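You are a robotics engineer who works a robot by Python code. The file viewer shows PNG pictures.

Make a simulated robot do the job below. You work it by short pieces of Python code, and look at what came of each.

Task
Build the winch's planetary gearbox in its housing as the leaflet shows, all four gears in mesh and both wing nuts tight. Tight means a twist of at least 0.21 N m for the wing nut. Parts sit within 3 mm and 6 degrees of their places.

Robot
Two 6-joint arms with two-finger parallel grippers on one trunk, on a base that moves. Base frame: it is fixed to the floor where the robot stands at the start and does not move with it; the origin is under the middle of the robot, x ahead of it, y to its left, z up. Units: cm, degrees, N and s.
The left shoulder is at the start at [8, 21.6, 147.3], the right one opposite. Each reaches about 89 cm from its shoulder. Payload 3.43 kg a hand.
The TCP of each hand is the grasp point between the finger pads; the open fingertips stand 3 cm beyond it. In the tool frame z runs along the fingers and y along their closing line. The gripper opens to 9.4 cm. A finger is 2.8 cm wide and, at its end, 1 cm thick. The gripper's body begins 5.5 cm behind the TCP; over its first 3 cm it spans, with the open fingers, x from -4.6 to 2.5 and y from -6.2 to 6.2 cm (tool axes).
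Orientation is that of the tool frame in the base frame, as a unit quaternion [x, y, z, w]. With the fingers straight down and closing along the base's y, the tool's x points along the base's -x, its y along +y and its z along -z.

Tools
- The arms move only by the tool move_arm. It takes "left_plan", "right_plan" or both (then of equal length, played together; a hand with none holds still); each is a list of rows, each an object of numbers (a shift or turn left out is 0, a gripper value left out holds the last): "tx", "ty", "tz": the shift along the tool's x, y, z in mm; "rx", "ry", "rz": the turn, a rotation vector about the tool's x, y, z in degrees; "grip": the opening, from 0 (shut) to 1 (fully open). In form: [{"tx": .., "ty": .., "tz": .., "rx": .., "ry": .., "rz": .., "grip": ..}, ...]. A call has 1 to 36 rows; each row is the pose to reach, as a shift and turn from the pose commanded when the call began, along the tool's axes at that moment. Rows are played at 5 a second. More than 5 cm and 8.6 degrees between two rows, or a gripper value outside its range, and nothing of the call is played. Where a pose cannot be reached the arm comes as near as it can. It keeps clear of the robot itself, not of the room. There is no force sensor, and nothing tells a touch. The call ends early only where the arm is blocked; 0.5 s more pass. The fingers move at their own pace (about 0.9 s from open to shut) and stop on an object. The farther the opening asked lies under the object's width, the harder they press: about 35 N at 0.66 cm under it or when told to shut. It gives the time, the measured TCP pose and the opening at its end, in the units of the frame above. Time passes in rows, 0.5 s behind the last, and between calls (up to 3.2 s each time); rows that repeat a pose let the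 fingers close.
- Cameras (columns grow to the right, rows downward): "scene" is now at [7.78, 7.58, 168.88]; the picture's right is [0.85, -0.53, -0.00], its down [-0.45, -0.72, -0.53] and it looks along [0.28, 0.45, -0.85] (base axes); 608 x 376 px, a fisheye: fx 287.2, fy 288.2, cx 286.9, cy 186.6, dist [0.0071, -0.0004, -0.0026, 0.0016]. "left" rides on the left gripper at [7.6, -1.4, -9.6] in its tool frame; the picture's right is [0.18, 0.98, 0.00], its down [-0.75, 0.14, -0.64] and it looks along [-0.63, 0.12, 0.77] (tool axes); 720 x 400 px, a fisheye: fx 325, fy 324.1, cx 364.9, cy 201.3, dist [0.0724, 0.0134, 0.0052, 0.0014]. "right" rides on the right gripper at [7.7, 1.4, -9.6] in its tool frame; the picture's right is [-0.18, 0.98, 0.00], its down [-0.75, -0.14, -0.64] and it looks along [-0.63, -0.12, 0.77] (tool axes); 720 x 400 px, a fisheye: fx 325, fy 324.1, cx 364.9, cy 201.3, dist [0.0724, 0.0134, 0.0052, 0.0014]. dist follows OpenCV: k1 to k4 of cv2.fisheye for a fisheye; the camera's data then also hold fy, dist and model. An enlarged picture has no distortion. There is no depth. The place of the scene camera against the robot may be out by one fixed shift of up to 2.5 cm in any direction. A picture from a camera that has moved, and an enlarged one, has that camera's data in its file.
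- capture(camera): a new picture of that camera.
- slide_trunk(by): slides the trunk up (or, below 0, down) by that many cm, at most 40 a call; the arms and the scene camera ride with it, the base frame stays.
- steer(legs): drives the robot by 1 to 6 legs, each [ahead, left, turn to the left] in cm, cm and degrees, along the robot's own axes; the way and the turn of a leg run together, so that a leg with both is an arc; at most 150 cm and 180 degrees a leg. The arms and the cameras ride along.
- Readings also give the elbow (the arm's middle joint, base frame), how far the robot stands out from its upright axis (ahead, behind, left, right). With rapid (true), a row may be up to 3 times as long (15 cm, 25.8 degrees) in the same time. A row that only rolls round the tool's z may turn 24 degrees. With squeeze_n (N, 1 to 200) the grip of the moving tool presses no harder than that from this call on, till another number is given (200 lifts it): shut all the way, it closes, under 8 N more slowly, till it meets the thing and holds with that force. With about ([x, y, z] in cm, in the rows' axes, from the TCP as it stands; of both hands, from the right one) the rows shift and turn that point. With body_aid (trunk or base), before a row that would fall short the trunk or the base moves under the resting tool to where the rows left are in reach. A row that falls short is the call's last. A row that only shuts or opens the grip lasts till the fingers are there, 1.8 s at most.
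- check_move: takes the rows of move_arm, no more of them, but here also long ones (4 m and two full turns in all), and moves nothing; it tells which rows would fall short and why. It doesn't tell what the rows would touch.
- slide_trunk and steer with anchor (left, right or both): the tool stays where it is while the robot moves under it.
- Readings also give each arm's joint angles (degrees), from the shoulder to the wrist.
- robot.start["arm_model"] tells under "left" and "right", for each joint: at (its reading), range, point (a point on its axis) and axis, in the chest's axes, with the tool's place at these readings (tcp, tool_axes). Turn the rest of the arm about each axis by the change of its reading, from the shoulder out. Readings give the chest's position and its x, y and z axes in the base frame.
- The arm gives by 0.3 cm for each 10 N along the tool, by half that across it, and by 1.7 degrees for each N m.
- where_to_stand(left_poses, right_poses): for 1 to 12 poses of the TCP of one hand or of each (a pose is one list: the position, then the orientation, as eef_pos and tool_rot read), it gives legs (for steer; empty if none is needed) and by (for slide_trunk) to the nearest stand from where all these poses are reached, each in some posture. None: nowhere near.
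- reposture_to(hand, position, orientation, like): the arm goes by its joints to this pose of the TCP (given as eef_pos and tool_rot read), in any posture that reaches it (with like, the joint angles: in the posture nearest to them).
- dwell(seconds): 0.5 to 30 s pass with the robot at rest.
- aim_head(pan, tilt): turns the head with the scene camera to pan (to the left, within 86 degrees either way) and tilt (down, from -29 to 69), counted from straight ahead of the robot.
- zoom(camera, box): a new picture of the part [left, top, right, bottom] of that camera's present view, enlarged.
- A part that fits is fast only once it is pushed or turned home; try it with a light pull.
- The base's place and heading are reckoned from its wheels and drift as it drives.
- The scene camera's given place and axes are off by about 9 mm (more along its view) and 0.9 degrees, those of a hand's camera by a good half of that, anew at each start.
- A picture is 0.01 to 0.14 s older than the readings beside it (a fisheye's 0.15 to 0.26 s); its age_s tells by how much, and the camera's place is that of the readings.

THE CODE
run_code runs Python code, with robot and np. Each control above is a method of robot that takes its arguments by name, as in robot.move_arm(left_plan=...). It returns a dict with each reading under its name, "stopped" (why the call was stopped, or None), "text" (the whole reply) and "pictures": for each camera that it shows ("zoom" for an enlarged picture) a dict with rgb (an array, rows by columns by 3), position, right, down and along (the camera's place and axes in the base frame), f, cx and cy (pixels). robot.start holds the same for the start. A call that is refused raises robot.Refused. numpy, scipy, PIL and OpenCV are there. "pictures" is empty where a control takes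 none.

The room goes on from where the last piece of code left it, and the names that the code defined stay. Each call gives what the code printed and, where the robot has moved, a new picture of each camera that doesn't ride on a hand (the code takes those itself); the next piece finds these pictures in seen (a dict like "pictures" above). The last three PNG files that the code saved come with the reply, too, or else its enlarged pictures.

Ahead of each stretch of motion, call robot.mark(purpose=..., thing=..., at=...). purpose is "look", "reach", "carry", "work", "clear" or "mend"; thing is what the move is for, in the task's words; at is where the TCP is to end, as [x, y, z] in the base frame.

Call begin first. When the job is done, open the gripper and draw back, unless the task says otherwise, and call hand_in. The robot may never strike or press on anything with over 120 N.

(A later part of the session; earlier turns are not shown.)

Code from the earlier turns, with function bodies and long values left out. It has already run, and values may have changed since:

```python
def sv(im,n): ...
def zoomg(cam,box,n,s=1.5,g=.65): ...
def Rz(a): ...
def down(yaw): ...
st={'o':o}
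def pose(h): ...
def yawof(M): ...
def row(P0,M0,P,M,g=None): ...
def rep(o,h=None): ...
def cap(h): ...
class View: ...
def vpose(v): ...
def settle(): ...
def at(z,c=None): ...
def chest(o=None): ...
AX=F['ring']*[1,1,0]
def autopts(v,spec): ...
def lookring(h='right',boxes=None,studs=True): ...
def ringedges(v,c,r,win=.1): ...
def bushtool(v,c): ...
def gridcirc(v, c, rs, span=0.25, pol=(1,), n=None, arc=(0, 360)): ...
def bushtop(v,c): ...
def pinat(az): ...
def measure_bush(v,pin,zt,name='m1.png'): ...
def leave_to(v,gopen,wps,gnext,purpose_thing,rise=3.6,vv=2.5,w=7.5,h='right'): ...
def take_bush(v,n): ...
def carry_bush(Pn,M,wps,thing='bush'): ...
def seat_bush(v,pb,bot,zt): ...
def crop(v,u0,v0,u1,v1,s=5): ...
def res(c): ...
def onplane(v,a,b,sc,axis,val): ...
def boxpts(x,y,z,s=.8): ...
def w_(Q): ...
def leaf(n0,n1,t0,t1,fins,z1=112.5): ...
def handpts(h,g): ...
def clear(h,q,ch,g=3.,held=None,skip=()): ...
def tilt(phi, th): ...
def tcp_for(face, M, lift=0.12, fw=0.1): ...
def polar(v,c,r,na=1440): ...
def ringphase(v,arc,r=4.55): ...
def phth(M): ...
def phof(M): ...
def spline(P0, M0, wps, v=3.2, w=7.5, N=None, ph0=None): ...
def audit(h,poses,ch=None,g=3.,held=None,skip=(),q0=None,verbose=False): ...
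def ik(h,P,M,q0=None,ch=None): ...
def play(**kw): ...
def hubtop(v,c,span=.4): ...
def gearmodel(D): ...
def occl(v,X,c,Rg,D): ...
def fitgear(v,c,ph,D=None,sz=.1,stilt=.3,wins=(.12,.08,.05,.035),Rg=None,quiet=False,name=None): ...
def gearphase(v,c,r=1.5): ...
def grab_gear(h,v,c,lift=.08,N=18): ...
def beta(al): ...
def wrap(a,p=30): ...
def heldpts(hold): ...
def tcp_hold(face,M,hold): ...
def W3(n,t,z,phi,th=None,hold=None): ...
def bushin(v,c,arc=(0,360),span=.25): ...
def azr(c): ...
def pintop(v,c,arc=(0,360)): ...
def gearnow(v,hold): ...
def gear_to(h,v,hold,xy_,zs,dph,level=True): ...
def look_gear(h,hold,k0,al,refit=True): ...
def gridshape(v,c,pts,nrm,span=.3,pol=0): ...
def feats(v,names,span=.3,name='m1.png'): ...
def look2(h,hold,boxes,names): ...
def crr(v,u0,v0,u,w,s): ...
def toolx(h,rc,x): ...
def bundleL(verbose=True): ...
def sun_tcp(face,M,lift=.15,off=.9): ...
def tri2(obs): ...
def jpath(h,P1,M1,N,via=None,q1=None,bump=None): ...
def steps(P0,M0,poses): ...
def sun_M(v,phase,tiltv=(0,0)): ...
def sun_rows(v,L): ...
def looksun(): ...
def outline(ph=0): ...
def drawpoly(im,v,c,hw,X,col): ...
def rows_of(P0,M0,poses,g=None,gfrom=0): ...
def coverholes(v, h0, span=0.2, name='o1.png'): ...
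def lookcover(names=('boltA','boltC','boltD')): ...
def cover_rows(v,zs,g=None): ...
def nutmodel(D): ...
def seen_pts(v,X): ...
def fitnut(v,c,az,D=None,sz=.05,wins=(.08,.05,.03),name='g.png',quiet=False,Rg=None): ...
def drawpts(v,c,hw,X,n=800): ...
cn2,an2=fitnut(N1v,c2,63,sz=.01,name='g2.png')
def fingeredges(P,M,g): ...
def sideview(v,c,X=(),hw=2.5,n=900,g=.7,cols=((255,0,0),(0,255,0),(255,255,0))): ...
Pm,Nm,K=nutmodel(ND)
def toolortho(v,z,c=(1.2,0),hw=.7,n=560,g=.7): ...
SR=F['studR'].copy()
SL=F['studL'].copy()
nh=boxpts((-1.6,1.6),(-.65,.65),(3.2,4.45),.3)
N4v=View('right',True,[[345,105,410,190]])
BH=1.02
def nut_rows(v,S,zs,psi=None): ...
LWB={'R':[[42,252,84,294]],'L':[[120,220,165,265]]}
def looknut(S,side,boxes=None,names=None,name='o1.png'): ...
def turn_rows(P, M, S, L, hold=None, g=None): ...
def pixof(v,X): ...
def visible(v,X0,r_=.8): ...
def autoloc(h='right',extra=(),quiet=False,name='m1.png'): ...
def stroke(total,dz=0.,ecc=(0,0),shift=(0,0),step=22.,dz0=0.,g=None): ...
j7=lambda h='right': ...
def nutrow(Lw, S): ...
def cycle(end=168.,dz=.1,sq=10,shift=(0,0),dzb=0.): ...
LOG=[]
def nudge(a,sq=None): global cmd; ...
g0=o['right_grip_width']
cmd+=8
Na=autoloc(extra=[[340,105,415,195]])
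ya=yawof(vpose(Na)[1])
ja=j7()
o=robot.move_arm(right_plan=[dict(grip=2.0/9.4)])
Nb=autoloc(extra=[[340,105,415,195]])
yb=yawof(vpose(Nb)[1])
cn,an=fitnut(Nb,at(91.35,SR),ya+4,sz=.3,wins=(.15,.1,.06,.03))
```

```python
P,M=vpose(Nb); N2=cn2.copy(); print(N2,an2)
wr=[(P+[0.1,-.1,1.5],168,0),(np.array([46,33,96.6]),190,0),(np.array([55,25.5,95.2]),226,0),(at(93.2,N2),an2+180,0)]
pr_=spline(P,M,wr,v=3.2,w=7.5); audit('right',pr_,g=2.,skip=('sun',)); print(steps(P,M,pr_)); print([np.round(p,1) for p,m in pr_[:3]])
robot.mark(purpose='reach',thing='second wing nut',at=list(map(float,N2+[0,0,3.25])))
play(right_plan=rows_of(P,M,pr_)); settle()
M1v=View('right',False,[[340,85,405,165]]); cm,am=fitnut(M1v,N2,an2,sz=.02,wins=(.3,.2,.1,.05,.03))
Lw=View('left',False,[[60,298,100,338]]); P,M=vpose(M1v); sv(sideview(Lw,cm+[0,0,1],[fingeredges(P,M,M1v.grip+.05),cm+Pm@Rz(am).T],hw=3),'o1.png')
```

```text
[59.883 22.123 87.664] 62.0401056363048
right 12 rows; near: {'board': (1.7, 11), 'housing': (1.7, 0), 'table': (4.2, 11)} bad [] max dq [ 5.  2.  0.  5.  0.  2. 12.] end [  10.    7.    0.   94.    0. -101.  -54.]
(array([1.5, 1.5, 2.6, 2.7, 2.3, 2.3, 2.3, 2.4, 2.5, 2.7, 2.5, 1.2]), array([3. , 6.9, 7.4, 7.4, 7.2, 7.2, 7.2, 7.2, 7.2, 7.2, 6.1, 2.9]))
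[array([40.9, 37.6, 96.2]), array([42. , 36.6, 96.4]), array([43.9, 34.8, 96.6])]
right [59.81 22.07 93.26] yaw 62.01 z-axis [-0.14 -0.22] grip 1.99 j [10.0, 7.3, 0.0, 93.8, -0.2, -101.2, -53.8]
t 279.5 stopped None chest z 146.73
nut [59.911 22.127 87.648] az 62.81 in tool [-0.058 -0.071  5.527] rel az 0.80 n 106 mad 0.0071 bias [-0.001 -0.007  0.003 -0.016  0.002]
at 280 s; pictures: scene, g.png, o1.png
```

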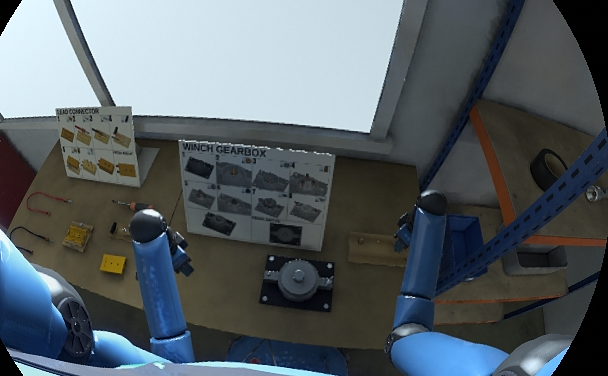

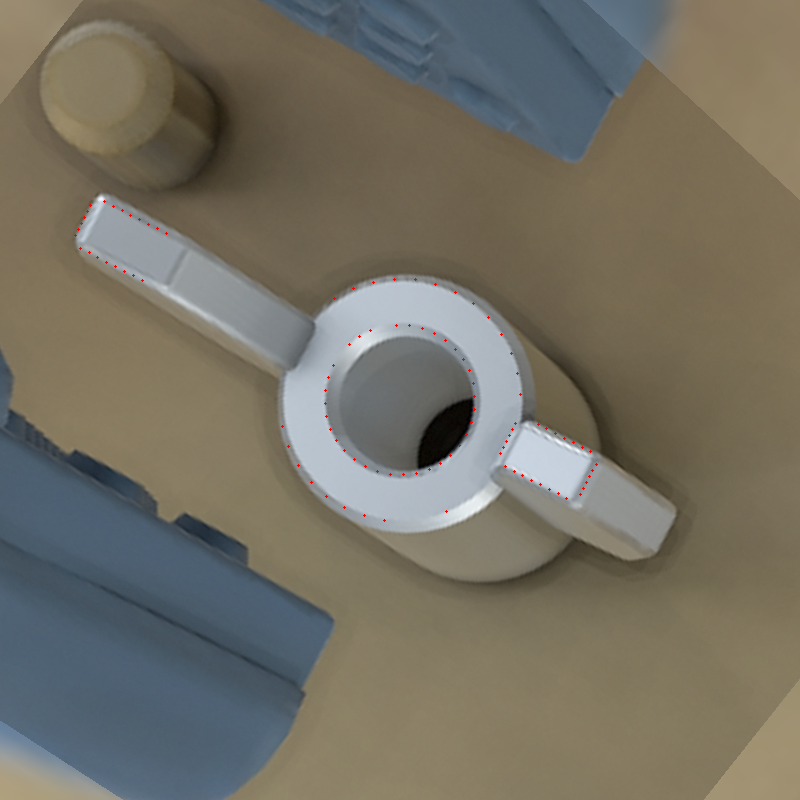

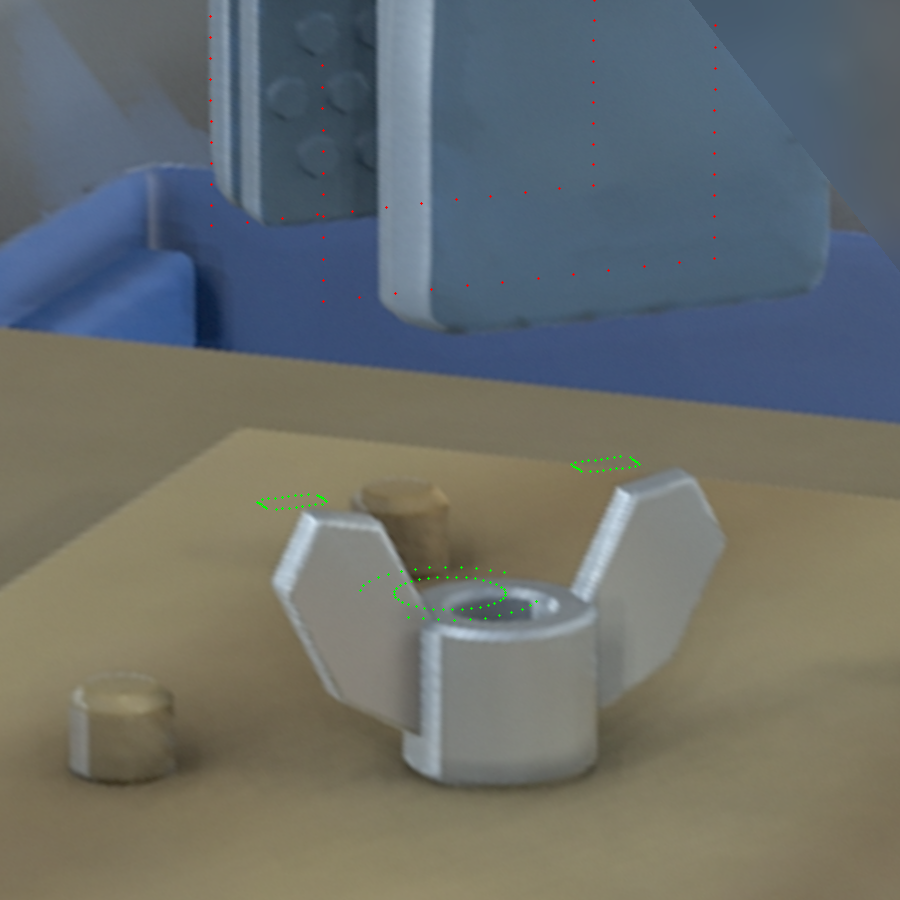

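```python
Mn=down(am); Tn=cm+[0,0,3.18]
play(right_plan=[row(P,M,Tn+[0,0,z],Mn) for z in (1.4,.5,.1,0)]); settle()
M2v=View('right',False,[[345,105,410,190]]); cm2,am2=fitnut(M2v,cm,am,sz=.1,wins=(.15,.08,.05,.03))
Lw=View('left',False,[[60,298,100,338]]); P,M=vpose(M2v); sv(sideview(Lw,cm2,[fingeredges(P,M,M2v.grip+.05),cm2+Pm@Rz(am2).T],hw=2.5),'o1.png')
```

```text
right [59.97 22.18 90.99] yaw 62.93 z-axis [-0.32  0.08] grip 1.99 j [10.2, 7.4, 0.0, 89.6, 0.2, -97.3, -55.0]
t 281.1 stopped None chest z 146.73
nut [59.873 22.201 87.543] az 61.80 in tool [-0.026 -0.004  3.341] rel az -1.23 n 99 mad 0.0068 bias [ 0.003 -0.005 -0.006 -0.015  0.   ]
at 282 s; pictures: scene, g.png, o1.png
```

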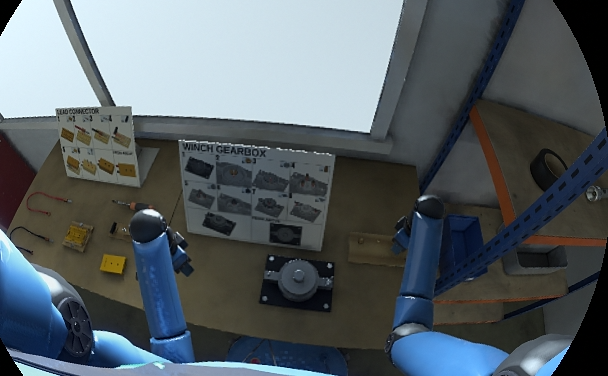

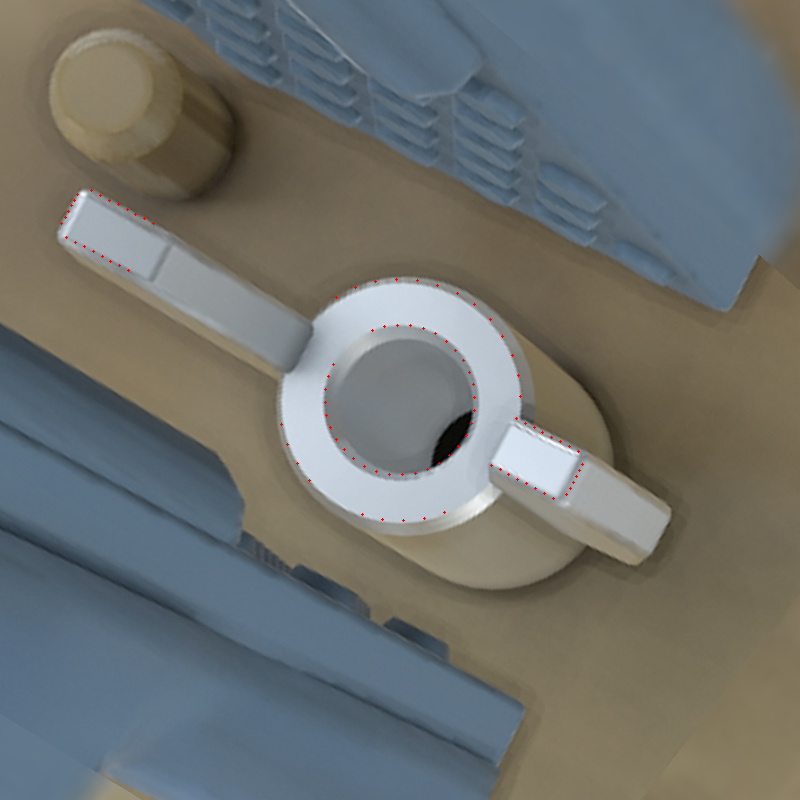

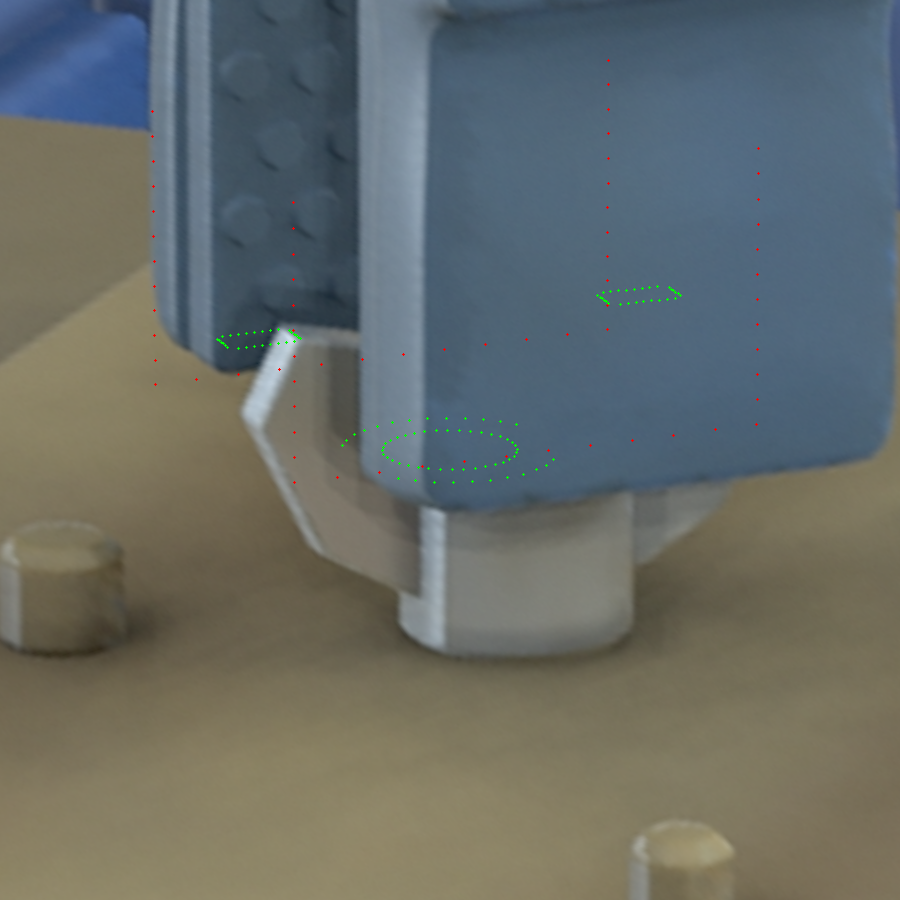

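```python
r_=dict(tz=1.2,rz=.8)
o=robot.move_arm(right_plan=[r_,dict(r_,grip=1.0/9.4),dict(r_,grip=0.)],squeeze_n=20); rep(o,'right')
assert .15<o['right_grip_width']<.35
M3v=View('right',False,[[345,105,410,190]]); sv(np.hstack([toolortho(N4v,3.28-.75),toolortho(M3v,3.28-.75)]),'o2.png')
Lw=View('left',False,[[60,298,100,338]]); sv(sideview(Lw,cm2,[],hw=2.5),'o1.png')
P,M=vpose(M3v); q=ik('right',at(95.5,SL),down(235),[-49,0,0,100,0,-100,-168])[0]; print(q); psi=235+(q[6]+168.3); print(psi)
NH=np.array([0,0,3.2]); Mq=down(psi); Tq=at(91.376+.6+BH,SL)-Mq@NH
wr=[(P+[-.1,.1,1.7],243,0),(np.array([55,27,96.0]),266,0),(np.array([46.5,39,97.8]),330,0),(np.array([40.5,49.5,97.7]),385,0),(Tq,psi+180,0)]
pr_=spline(P,M,wr,v=3.0,w=7.8); audit('right',pr_,g=.3,held=nh,skip=('sun',)); print(steps(P,M,pr_))
for p,m in pr_: print(np.round(p,1),round(phof(m)),'to axis %.1f'%np.linalg.norm((p-AX)[:2]),'to nut1 %.1f'%np.linalg.norm((p-SR)[:2]),'bottom %.1f'%(p[2]-4.22))
rr=rows_of(P,M,pr_); print(robot.check_move(right_plan=rr)['text'])
```

```text
right [59.96 22.11 90.79] yaw 62.10 z-axis [-0.28  0.24] grip 0.25 j [10.2, 7.5, 0.0, 89.2, 0.2, -97.0, -54.0]
t 283.1 stopped None chest z 146.73
[ -49.279    7.12     0.      98.068    0.005 -105.194 -167.576]
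235.72393566410292
right 24 rows; near: {'leaf': (5.9, 16), 'board': (0.1, 0), 'housing': (0.4, 23), 'table': (2.0, 0)} bad [] max dq [4. 2. 0. 5. 0. 3. 6.] end [ -49.    7.    0.   99.    0. -106. -168.]
(array([1.6, 2.2, 3. , 2.7, 2. , 1.9, 1.8, 1.8, 1.7, 1.7, 1.7, 1.7, 1.8, 1.8, 1.8, 1.8, 1.7, 1.7, 1.6, 1.5, 1.6, 1.7, 1.4, 0.7]), array([0.9, 5.2, 8.8, 9. , 7.8, 7.8, 7.8, 7.8, 7.8, 7.8, 7.8, 7.8, 7.8, 7.8, 7.8, 7.8, 7.8, 7.8, 7.8, 7.8, 7.8, 7.8, 6.6, 3.1]))
[59.9 22.2 92.3] -117 to axis 31.8 to nut1 24.6 bottom 88.1
[58.9 23.2 94. ] -112 to axis 30.5 to nut1 23.2 bottom 89.8
[56.9 25.1 95.3] -103 to axis 27.7 to nut1 20.5 bottom 91.1
[55. 27. 96.] -94 to axis 25.1 to nut1 17.9 bottom 91.8
[53.8 28.5 96.4] -86 to axis 23.1 to nut1 15.9 bottom 92.2
[52.6 30.  96.7] -79 to axis 21.2 to nut1 14.1 bottom 92.5
[51.5 31.4 97. ] -71 to axis 19.4 to nut1 12.4 bottom 92.8
[50.5 32.9 97.3] -63 to axis 17.6 to nut1 10.8 bottom 93.1
[49.5 34.3 97.5] -55 to axis 15.9 to nut1 9.4 bottom 93.3
[48.6 35.7 97.7] -47 to axis 14.3 to nut1 8.0 bottom 93.4
[47.6 37.2 97.8] -40 to axis 12.6 to nut1 6.9 bottom 93.5
[46.7 38.6 97.8] -32 to axis 11.0 to nut1 6.0 bottom 93.6
[45.8 40.1 97.8] -24 to axis 9.4 to nut1 5.6 bottom 93.6
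[45.  41.7 97.8] -16 to axis 7.8 to nut1 5.8 bottom 93.6
[44.2 43.3 97.8] -9 to axis 6.4 to nut1 6.6 bottom 93.6
[43.4 44.9 97.8] -1 to axis 5.3 to nut1 7.7 bottom 93.6
[42.6 46.4 97.8] 7 to axis 4.6 to nut1 8.9 bottom 93.5
[41.8 47.9 97.7] 15 to axis 4.4 to nut1 10.2 bottom 93.5
[40.8 49.1 97.7] 23 to axis 4.6 to nut1 11.5 bottom 93.5
[39.7 50.3 97.6] 30 to axis 5.1 to nut1 12.6 bottom 93.4
[38.5 51.3 97.3] 38 to axis 5.8 to nut1 13.8 bottom 93.1
[37.2 52.2 96.8] 46 to axis 6.8 to nut1 14.9 bottom 92.6
[36.1 52.9 96.4] 53 to axis 7.7 to nut1 15.9 bottom 92.2
[35.5 53.2 96.2] 56 to axis 8.2 to nut1 16.4 bottom 92.0
every row is in reach
at 283 s; pictures: scene, o2.png, o1.png
```

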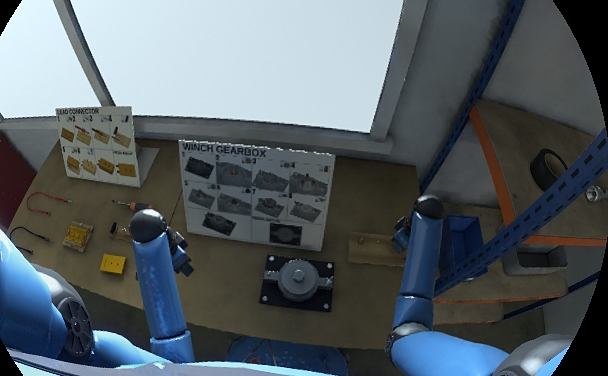

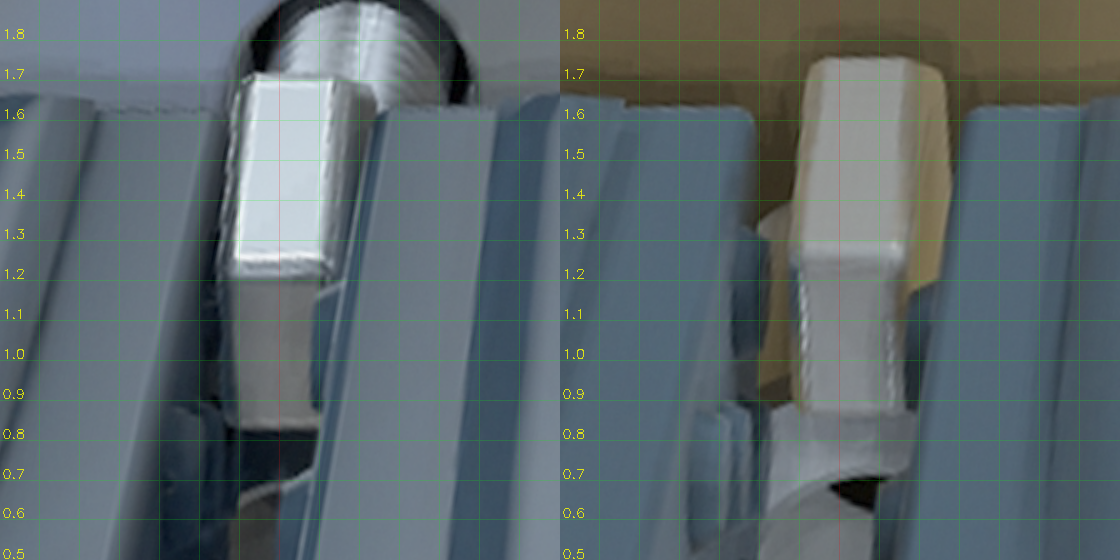

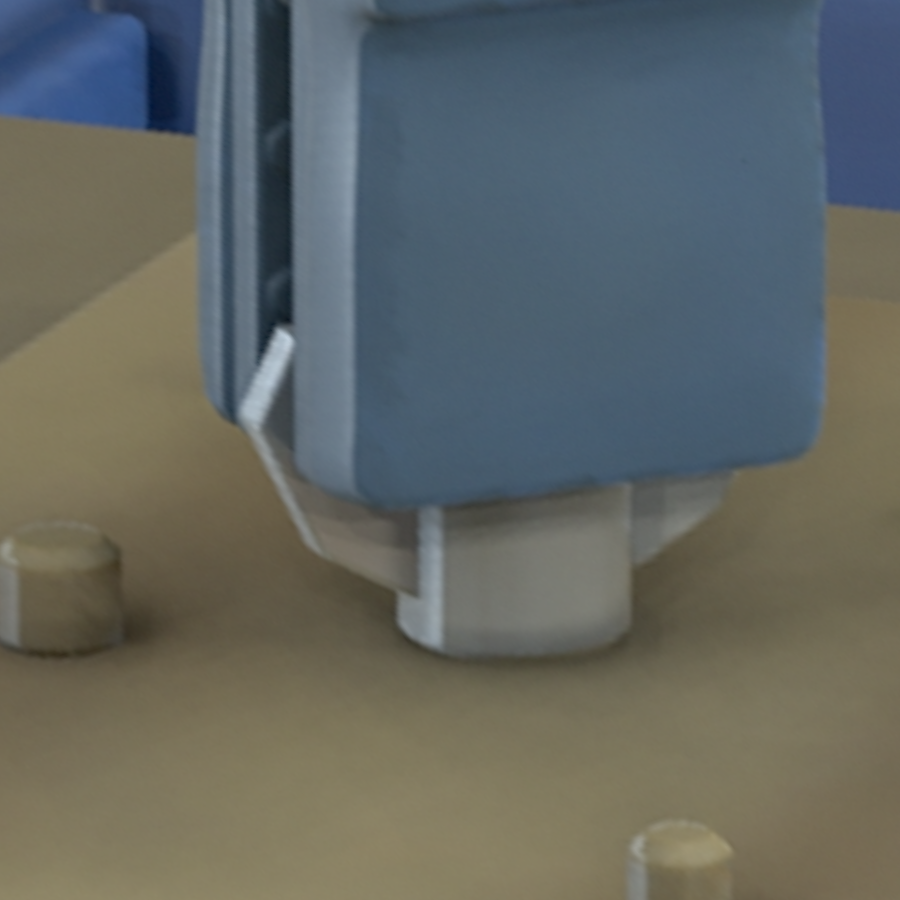

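```python
from scipy.spatial import cKDTree
Pl,Ml=pose('left'); TL=cKDTree(Pl+handpts('left',4.3)@Ml.T)
print('hand gap',min(TL.query(at(94.7,SL)+handpts('right',3.8)@down(a).T)[0].min() for a in range(0,360,10)))
audit('right',[(at(94.7,SL),down(235.7-a)) for a in range(0,337,24)],g=3.8,skip=('sun','housing','cover'),q0=[-49,7,0,98,0,-105,-168])
wr=[(P+[-.1,.1,1.7],244,0),(np.array([55,27,96.0]),264,0),(np.array([46.5,39,97.8]),330,0),(np.array([40.5,49.5,97.7]),385,0),(Tq,psi+180,0)]
pr_=spline(P,M,wr,v=2.8,w=7.5); s_=steps(P,M,pr_); print(s_); assert s_[1].max()<8.55
rr=rows_of(P,M,pr_)
robot.mark(purpose='carry',thing='second wing nut',at=list(map(float,at(94.9,SL))))
play(right_plan=rr); settle()
M4v=autoloc(extra=[[345,105,410,190]]); P,M=vpose(M4v); print('nut-stud',P+M@NH-SL,M.T@(P+M@NH-SL))
Lw=View('left',False,[[120,220,165,265]]); sv(sideview(Lw,at(92,SL),[]),'o1.png'); print(st['sv']); sv(np.hstack([toolortho(N4v,3.28-.75),toolortho(M4v,3.28-.75)]),'o2.png')
```

```text
hand gap 3.871209441059739
right 15 rows; near: {'table': (5.7, 14)} bad [] max dq [ 0.  0.  0.  0.  0.  0. 24.] end [ -49.    7.    0.   97.    0. -104.  168.]
(array([1.5, 2.3, 3.3, 2.7, 2. , 1.8, 1.7, 1.6, 1.6, 1.6, 1.5, 1.6, 1.6, 1.7, 1.7, 1.7, 1.7, 1.6, 1.6, 1.5, 1.5, 1.5, 1.6, 1.4, 0.6]), array([1.6, 5.6, 7.9, 7.8, 7.4, 7.4, 7.4, 7.5, 7.5, 7.5, 7.5, 7.5, 7.5, 7.4, 7.4, 7.4, 7.4, 7.4, 7.4, 7.4, 7.4, 7.4, 7.4, 6.3, 3. ]))
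right [35.39 53.09 96.09] yaw -124.05 z-axis [ 0.32 -0.35] grip 0.26 j [-49.5, 7.3, 0.0, 98.9, -0.2, -106.4, -168.3]
t 288.3 stopped None chest z 146.73
  boltA [ 0.02  -0.005  0.   ] 7.91
  boltB [ 0.05  -0.065  0.   ] 7.76
loc d [-0.049  0.077  0.071 -0.001  0.001  0.016] sd [0.019 0.018 0.028] cost 0.6 TCP [35.388 53.123 96.045] yaw -124.22 tilt [-0.074 -0.277] reading [35.43 53.04 96.1 ]
nut-stud [-0.108 -0.114  1.469] [-0.162 -0.023 -1.469]
(array([-0.739, -0.674,  0.   ]), array([ 0.342, -0.374,  0.862]), 0.005555555555555556)
at 289 s; pictures: scene, m1.png, o1.png, o2.png
```

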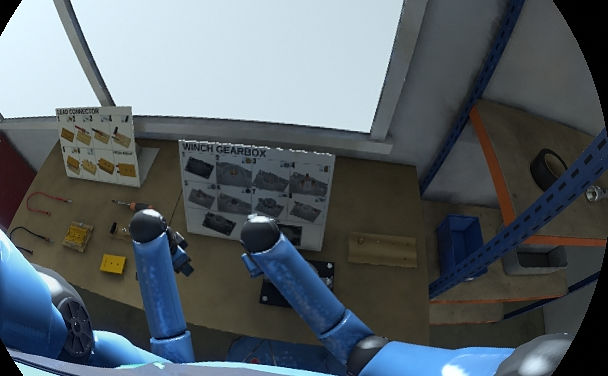

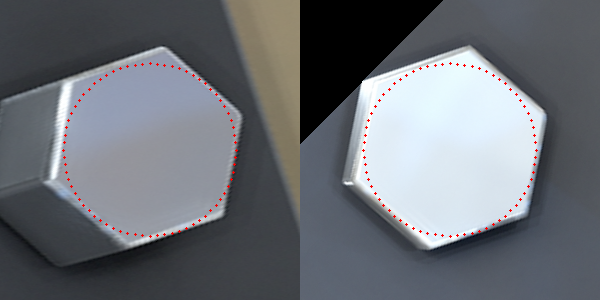

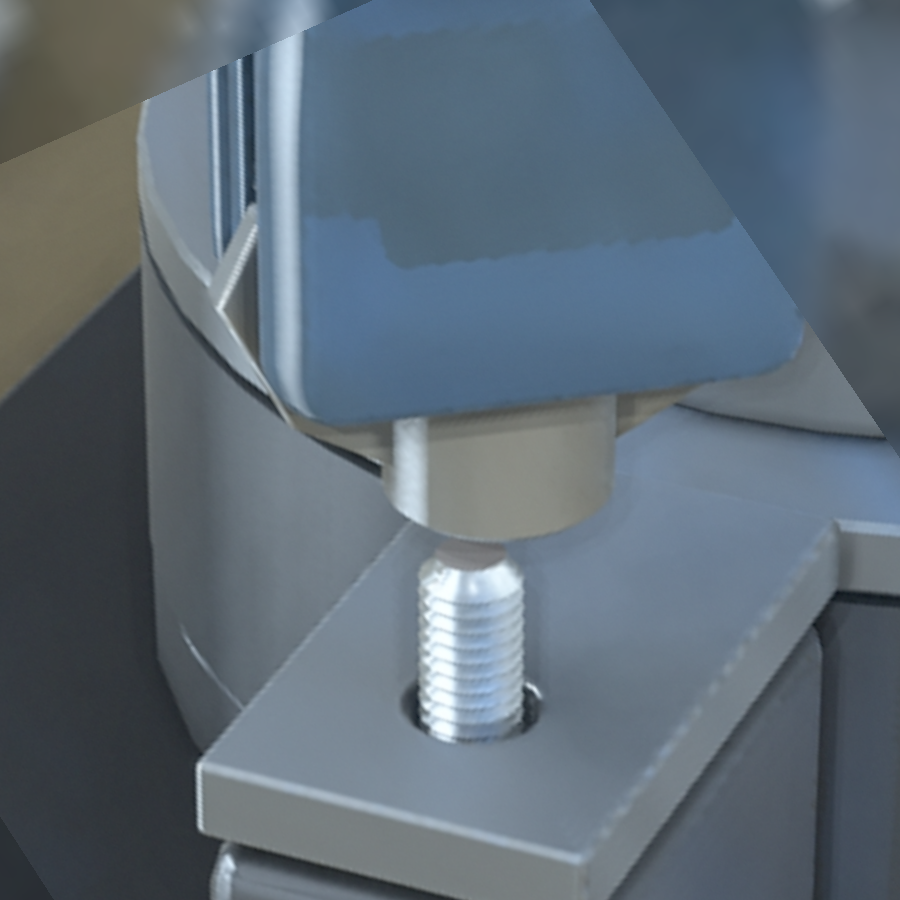

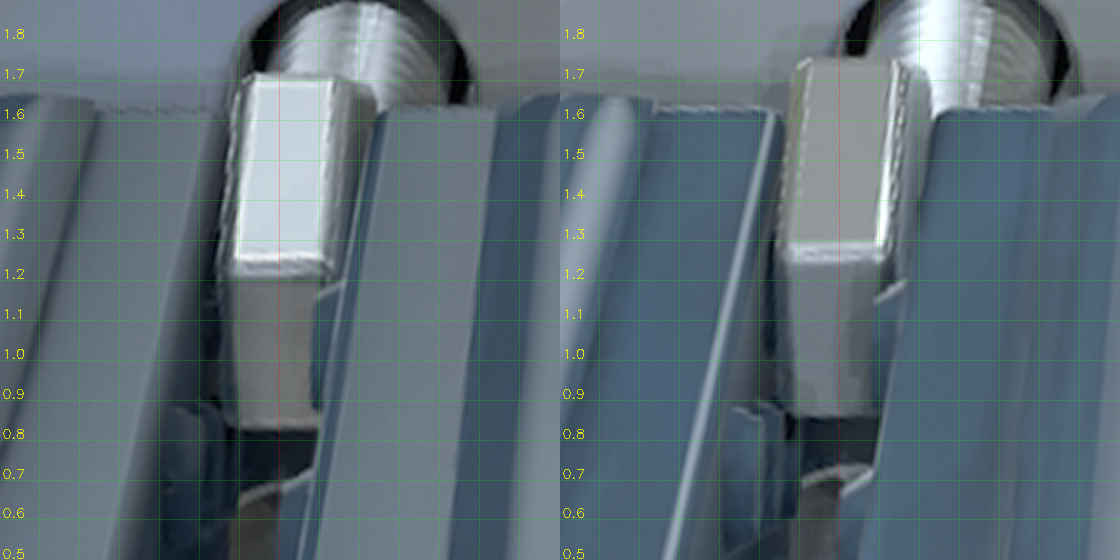

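```python
NH=np.array([.01,0,3.2])
play(right_plan=nut_rows(M4v,SL,[91.78,91.6,91.4,91.2])); settle()
LWB['L']=[[122,222,164,264]]
Lw=looknut(SL,'L'); M5v=autoloc(extra=[[345,105,410,190]]); P,M=vpose(M5v); print('nut-stud',P+M@NH-SL,'bottom',(P+M@NH)[2]-BH)
```

```text
right [35.41 53.11 95.42] yaw -124.21 z-axis [0.35 0.32] grip 0.26 j [-49.4, 6.9, 0.0, 98.4, -0.2, -104.8, -168.2]
t 290.1 stopped None chest z 146.74
  boltA [-0.08  -0.135  0.   ] 5.94
  boltB [-0.06 -0.04  0.  ] 6.47
loc d [ 0.067  0.025 -0.085  0.01  -0.001  0.088] sd [0.019 0.018 0.028] cost 3.3 TCP [35.422 53.222 95.485] yaw -124.26 tilt [0.237 0.291] reading [35.42 53.11 95.42]
nut-stud [-0.051  0.025  0.909] bottom 91.26468987953075
at 291 s; pictures: scene, o1.png, m1.png
```

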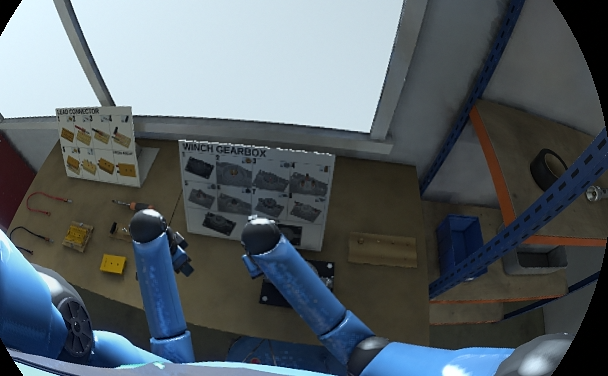

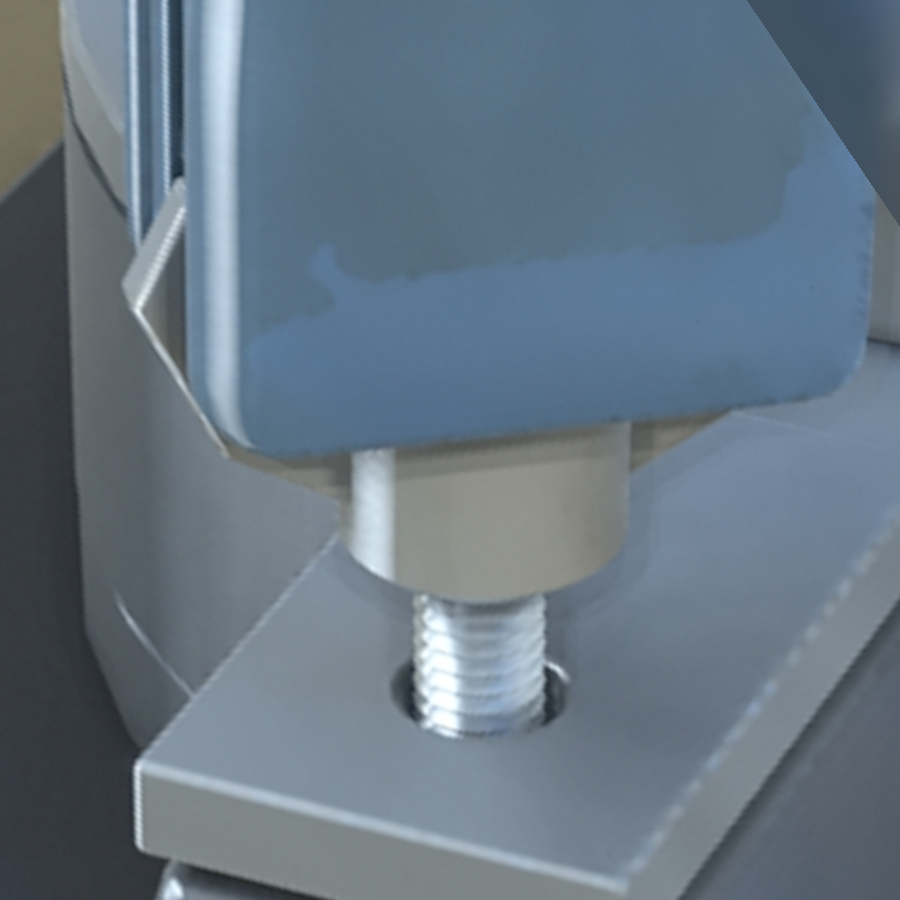

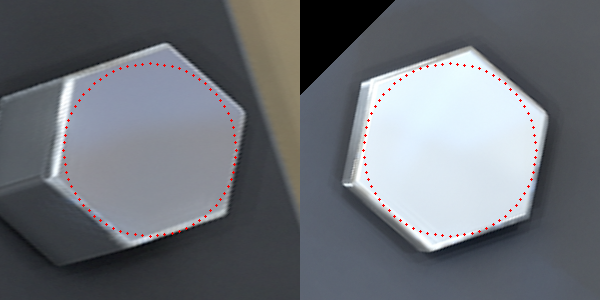

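```python
robot.mark(purpose='work',thing='second wing nut',at=list(map(float,at(94.6,SL))))
sh=-(M.T@(P+M@NH-SL))[:2]*.7; b0=(P+M@NH)[2]-BH
pre=[dict(tx=sh[0]*10,ty=sh[1]*10,tz=(b0-z)*10,rz=a) for z,a in [(91.1,3),(90.92,10),(90.78,20),(90.7,34)]]
rest=stroke(168-j7()-34,dz=.08,step=21)
rows=pre+[dict(tx=sh[0]*10,ty=sh[1]*10,tz=(b0-90.7)*10+r_['tz'],rz=34+r_['rz']) for r_ in rest]
rows=[{k:float(round(v,3)) for k,v in r_.items()} for r_ in rows]
play(right_plan=rows,rapid=True); settle()
Lw=looknut(SL,'L'); ref2=[nutrow(Lw,SL)]; M6v=autoloc(extra=[[345,105,410,190]]); P,M=vpose(M6v); print('nut-stud',P+M@NH-SL,'bottom',(P+M@NH)[2]-BH,P); sv(np.hstack([toolortho(M4v,3.28-.75),toolortho(M6v,3.28-.75)]),'o2.png')
```

```text
right [35.47 53.22 94.82] yaw -100.39 z-axis [0.5  0.12] grip 0.26 j [-49.4, 6.9, 0.0, 97.2, -0.5, -103.9, 167.9]
t 294.9 stopped None chest z 146.73
  boltB [-0.165  0.03   0.   ] 13.44
  boltD [-0.175  0.015  0.   ] 8.95
loc d [ 0.163 -0.031 -0.018  0.001 -0.015 -0.013] sd [0.019 0.018 0.024] cost 1.2 TCP [35.508 53.141 94.793] yaw -100.39 tilt [0.236 0.213] reading [35.48 53.21 94.82]
nut-stud [ 0.031 -0.059  0.218] bottom 90.57350887166815 [35.508 53.141 94.793]
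at 295 s; pictures: scene, o1.png, m1.png, o2.png
```

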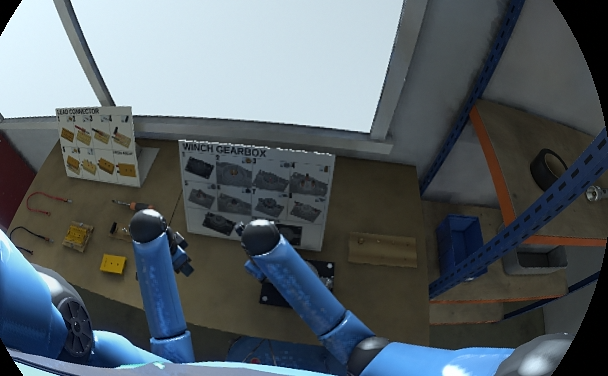

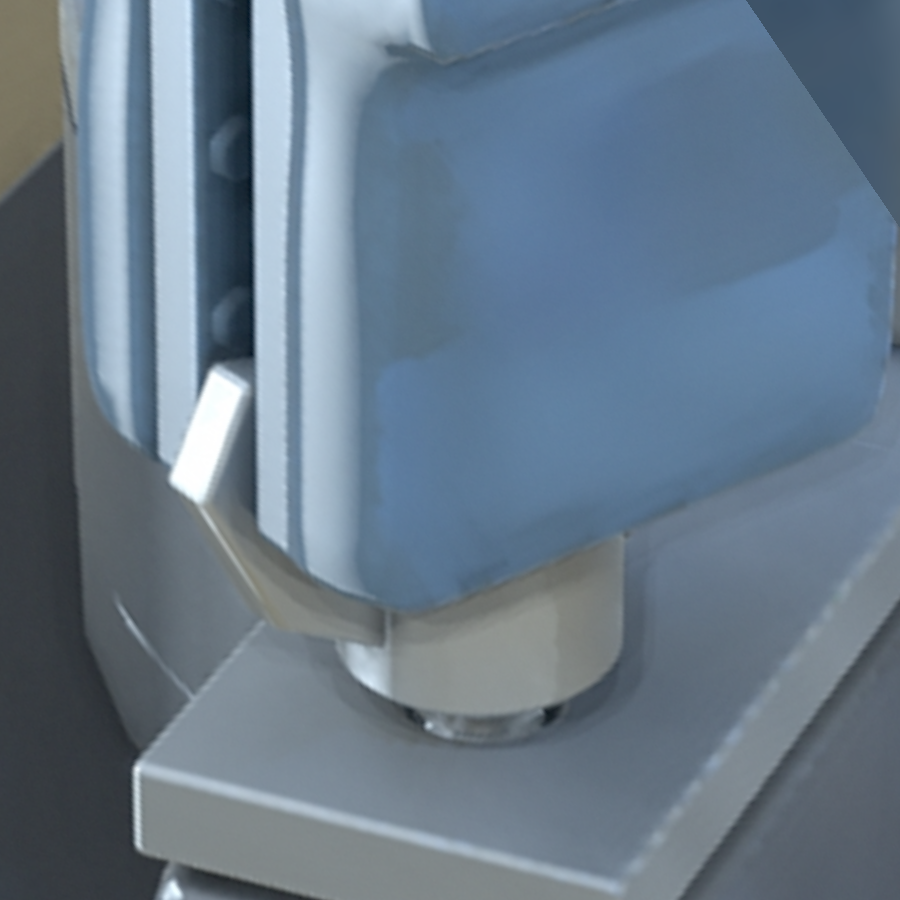

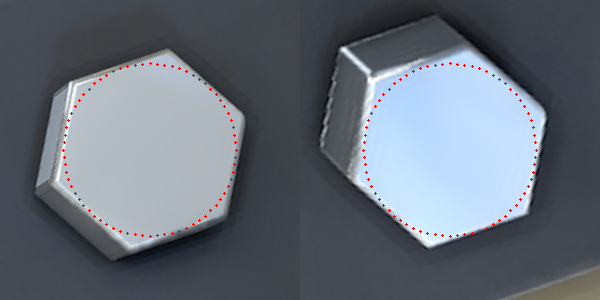

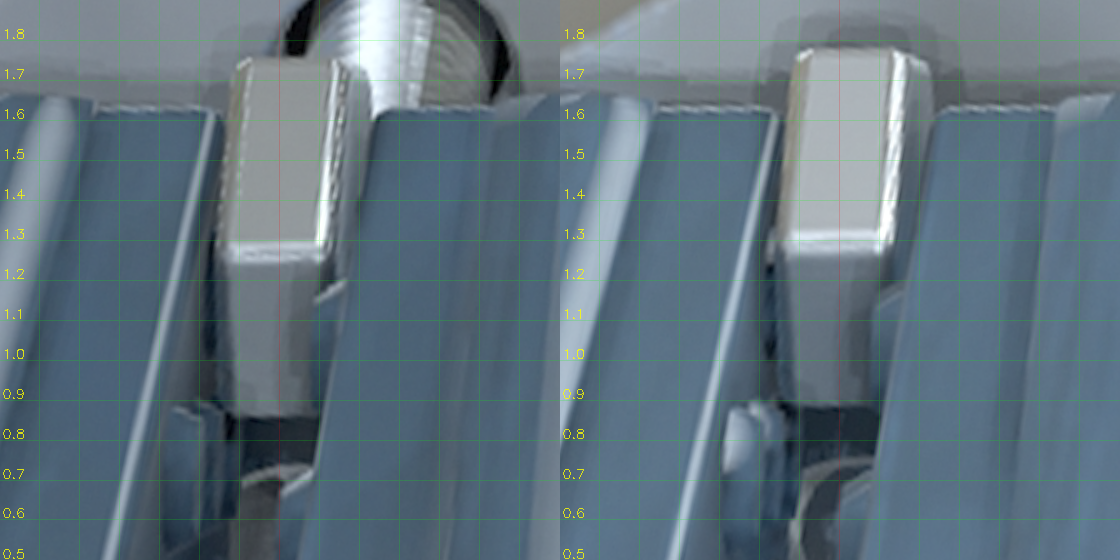

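```python
sh=(M.T@(SL-P))[:2]*.6; print(sh)
o=cycle(shift=sh,dzb=-.05); settle(); assert st['o']['right_grip_width']<.36
Lw=looknut(SL,'L'); ref2.append(nutrow(Lw,SL)); sv(np.hstack(ref2),'o3.png')
M7v=autoloc(extra=[[345,105,410,190]]); P,M=vpose(M7v); print(P-SL); sv(toolortho(M7v,3.28-.75),'o2.png')
```

```text
[ 0.037 -0.025]
right [35.47 53.27 94.71] yaw -100.55 z-axis [0.26 0.22] grip 0.27 j [-49.2, 6.9, 0.0, 97.1, -0.1, -103.7, 167.8]
t 305.7 stopped None chest z 146.73
  boltB [ 0.02  -0.075  0.   ] 8.9
  boltD [-0.025 -0.11   0.   ] 7.08
loc d [-0.009  0.058 -0.074  0.008 -0.01  -0.029] sd [0.019 0.018 0.024] cost 0.8 TCP [35.493 53.229 94.719] yaw -100.43 tilt [0.197 0.135] reading [35.47 53.27 94.71]
[0.002 0.008 3.343]
at 306 s; pictures: scene, o3.png, m1.png, o2.png
```

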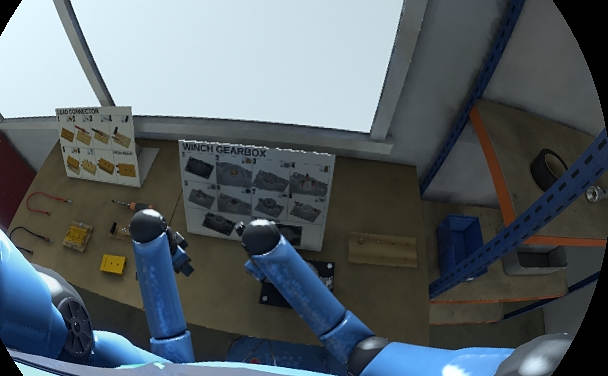

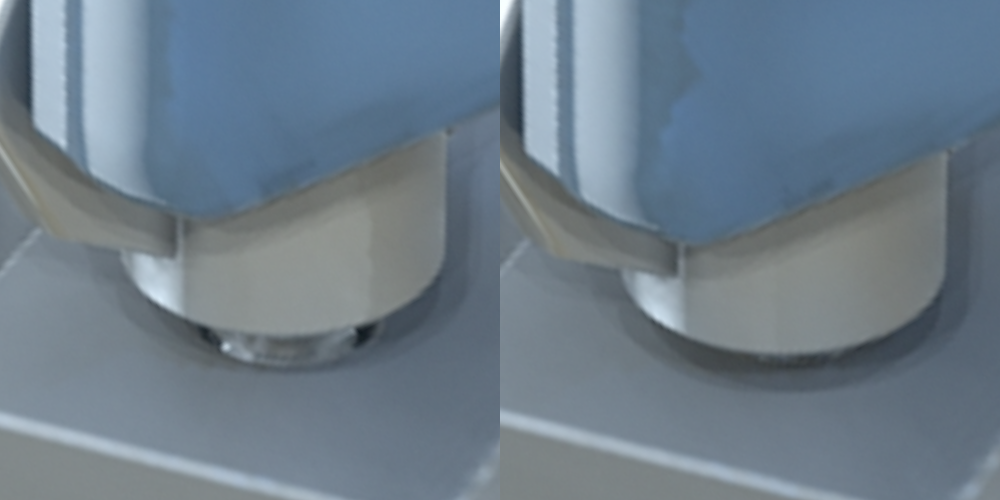

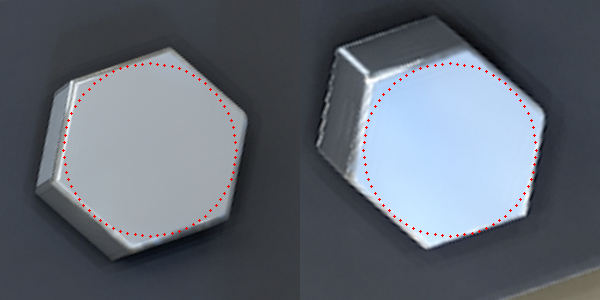

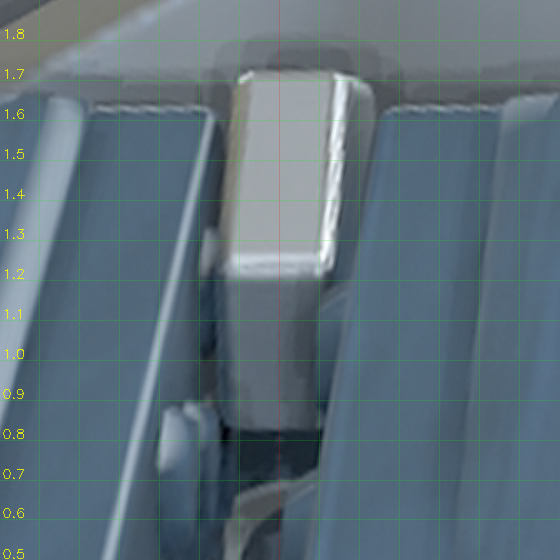

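```python
o=cycle(dzb=-.07); settle(); rep(st['o'],'right'); assert st['o']['right_grip_width']<.36
Lw=looknut(SL,'L'); ref2.append(nutrow(Lw,SL)); sv(np.hstack(ref2),'o3.png')
M8v=autoloc(extra=[[345,105,410,190]]); P,M=vpose(M8v); print(P-SL); sv(toolortho(M8v,3.28-.75),'o2.png')
```

```text
right [35.52 53.08 94.76] yaw -101.28 z-axis [0.34 0.13] grip 0.24 j [-49.4, 6.9, 0.0, 97.2, -0.3, -103.9, 168.6]
t 316.3 stopped None chest z 146.67
right [35.52 53.08 94.75] yaw -101.29 z-axis [0.43 0.2 ] grip 0.24 j [-49.4, 6.9, 0.0, 97.2, -0.3, -103.9, 168.6]
t 316.8 stopped None chest z 146.67
  boltB [ 0.07  -0.075  0.   ] 9.91
  boltD [ 0.065 -0.06   0.   ] 8.83
loc d [-0.066  0.067 -0.003  0.001  0.011  0.023] sd [0.019 0.018 0.024] cost 0.7 TCP [35.463 53.168 94.789] yaw -101.19 tilt [0.387 0.146] reading [35.52 53.08 94.75]
[-0.029 -0.053  3.413]
at 317 s; pictures: scene, o3.png, m1.png, o2.png
```

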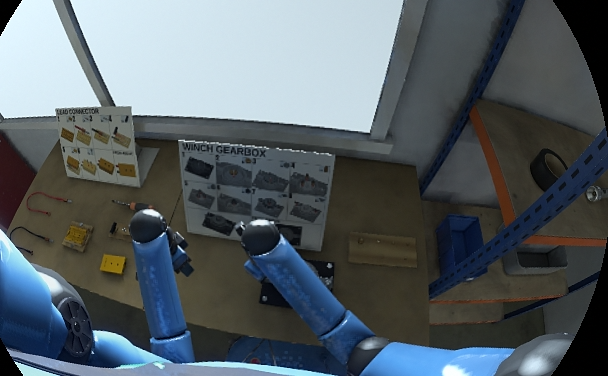

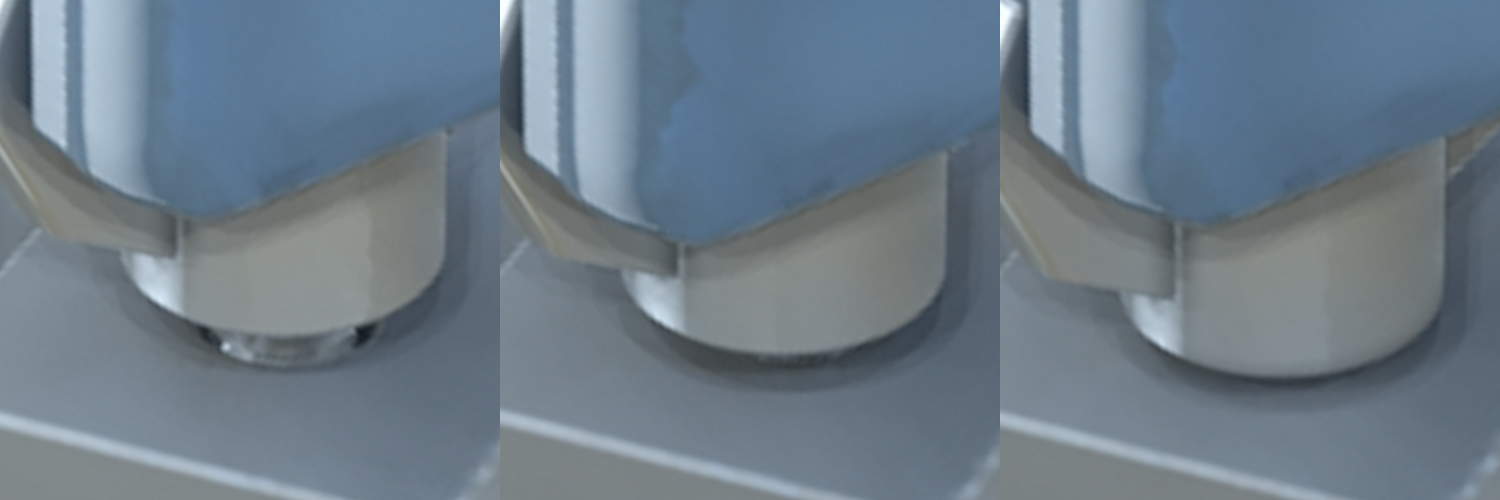

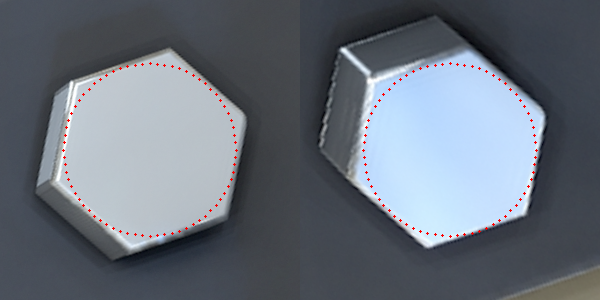

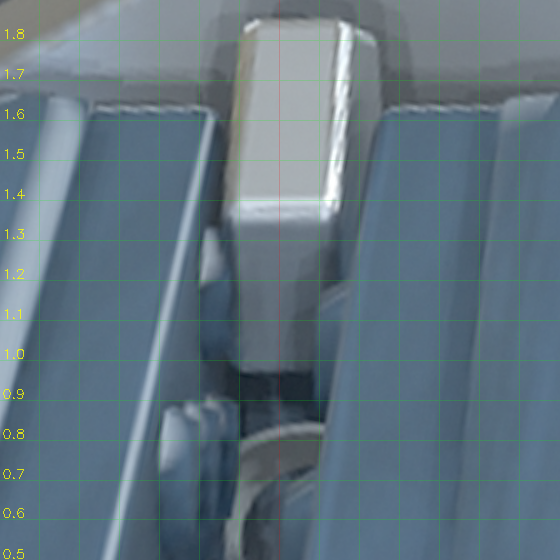

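```python
o=cycle(end=-168+125,dz=.12,dzb=.05); cmd=j7(); print('j7',j7(),'grip',o['right_grip_width'])
if o['right_grip_width']<.34:
    while cmd<145:
        if nudge(22)>.34: break
settle(); rep(st['o'],'right')
Lw=looknut(SL,'L'); ref2.append(nutrow(Lw,SL)); sv(np.hstack(ref2[-2:]),'o3.png'); zoomg('right',[330,100,420,190],'z.png',1.0)
```

```text
right [35.53 53.32 94.78] yaw 110.36 z-axis [0.48 0.09] grip 0.23 j [-49.5, 7.0, 0.0, 97.0, -0.5, -103.7, -42.8]
t 324.8 stopped None chest z 146.68
j7 -42.8 grip 0.23
cmd -20.8 j7 -21.0 lag 0.20 grip 0.23 
cmd 1.2 j7 0.7 lag 0.50 grip 0.23 
cmd 23.2 j7 22.6 lag 0.60 grip 0.23 
cmd 45.2 j7 44.6 lag 0.60 grip 0.23 
cmd 67.2 j7 66.6 lag 0.60 grip 0.23 
cmd 89.2 j7 88.6 lag 0.60 grip 0.23 
cmd 111.2 j7 110.4 lag 0.80 grip 0.23 
cmd 133.2 j7 132.3 lag 0.90 grip 0.27 
cmd 155.2 j7 154.3 lag 0.90 grip 0.30 
right [35.53 53.15 94.69] yaw -86.92 z-axis [0.49 0.01] grip 0.28 j [-49.5, 6.8, 0.0, 97.1, -0.6, -103.7, 154.4]
t 332.3 stopped None chest z 146.68
at 332 s; pictures: scene, o1.png, o3.png, z.png
```

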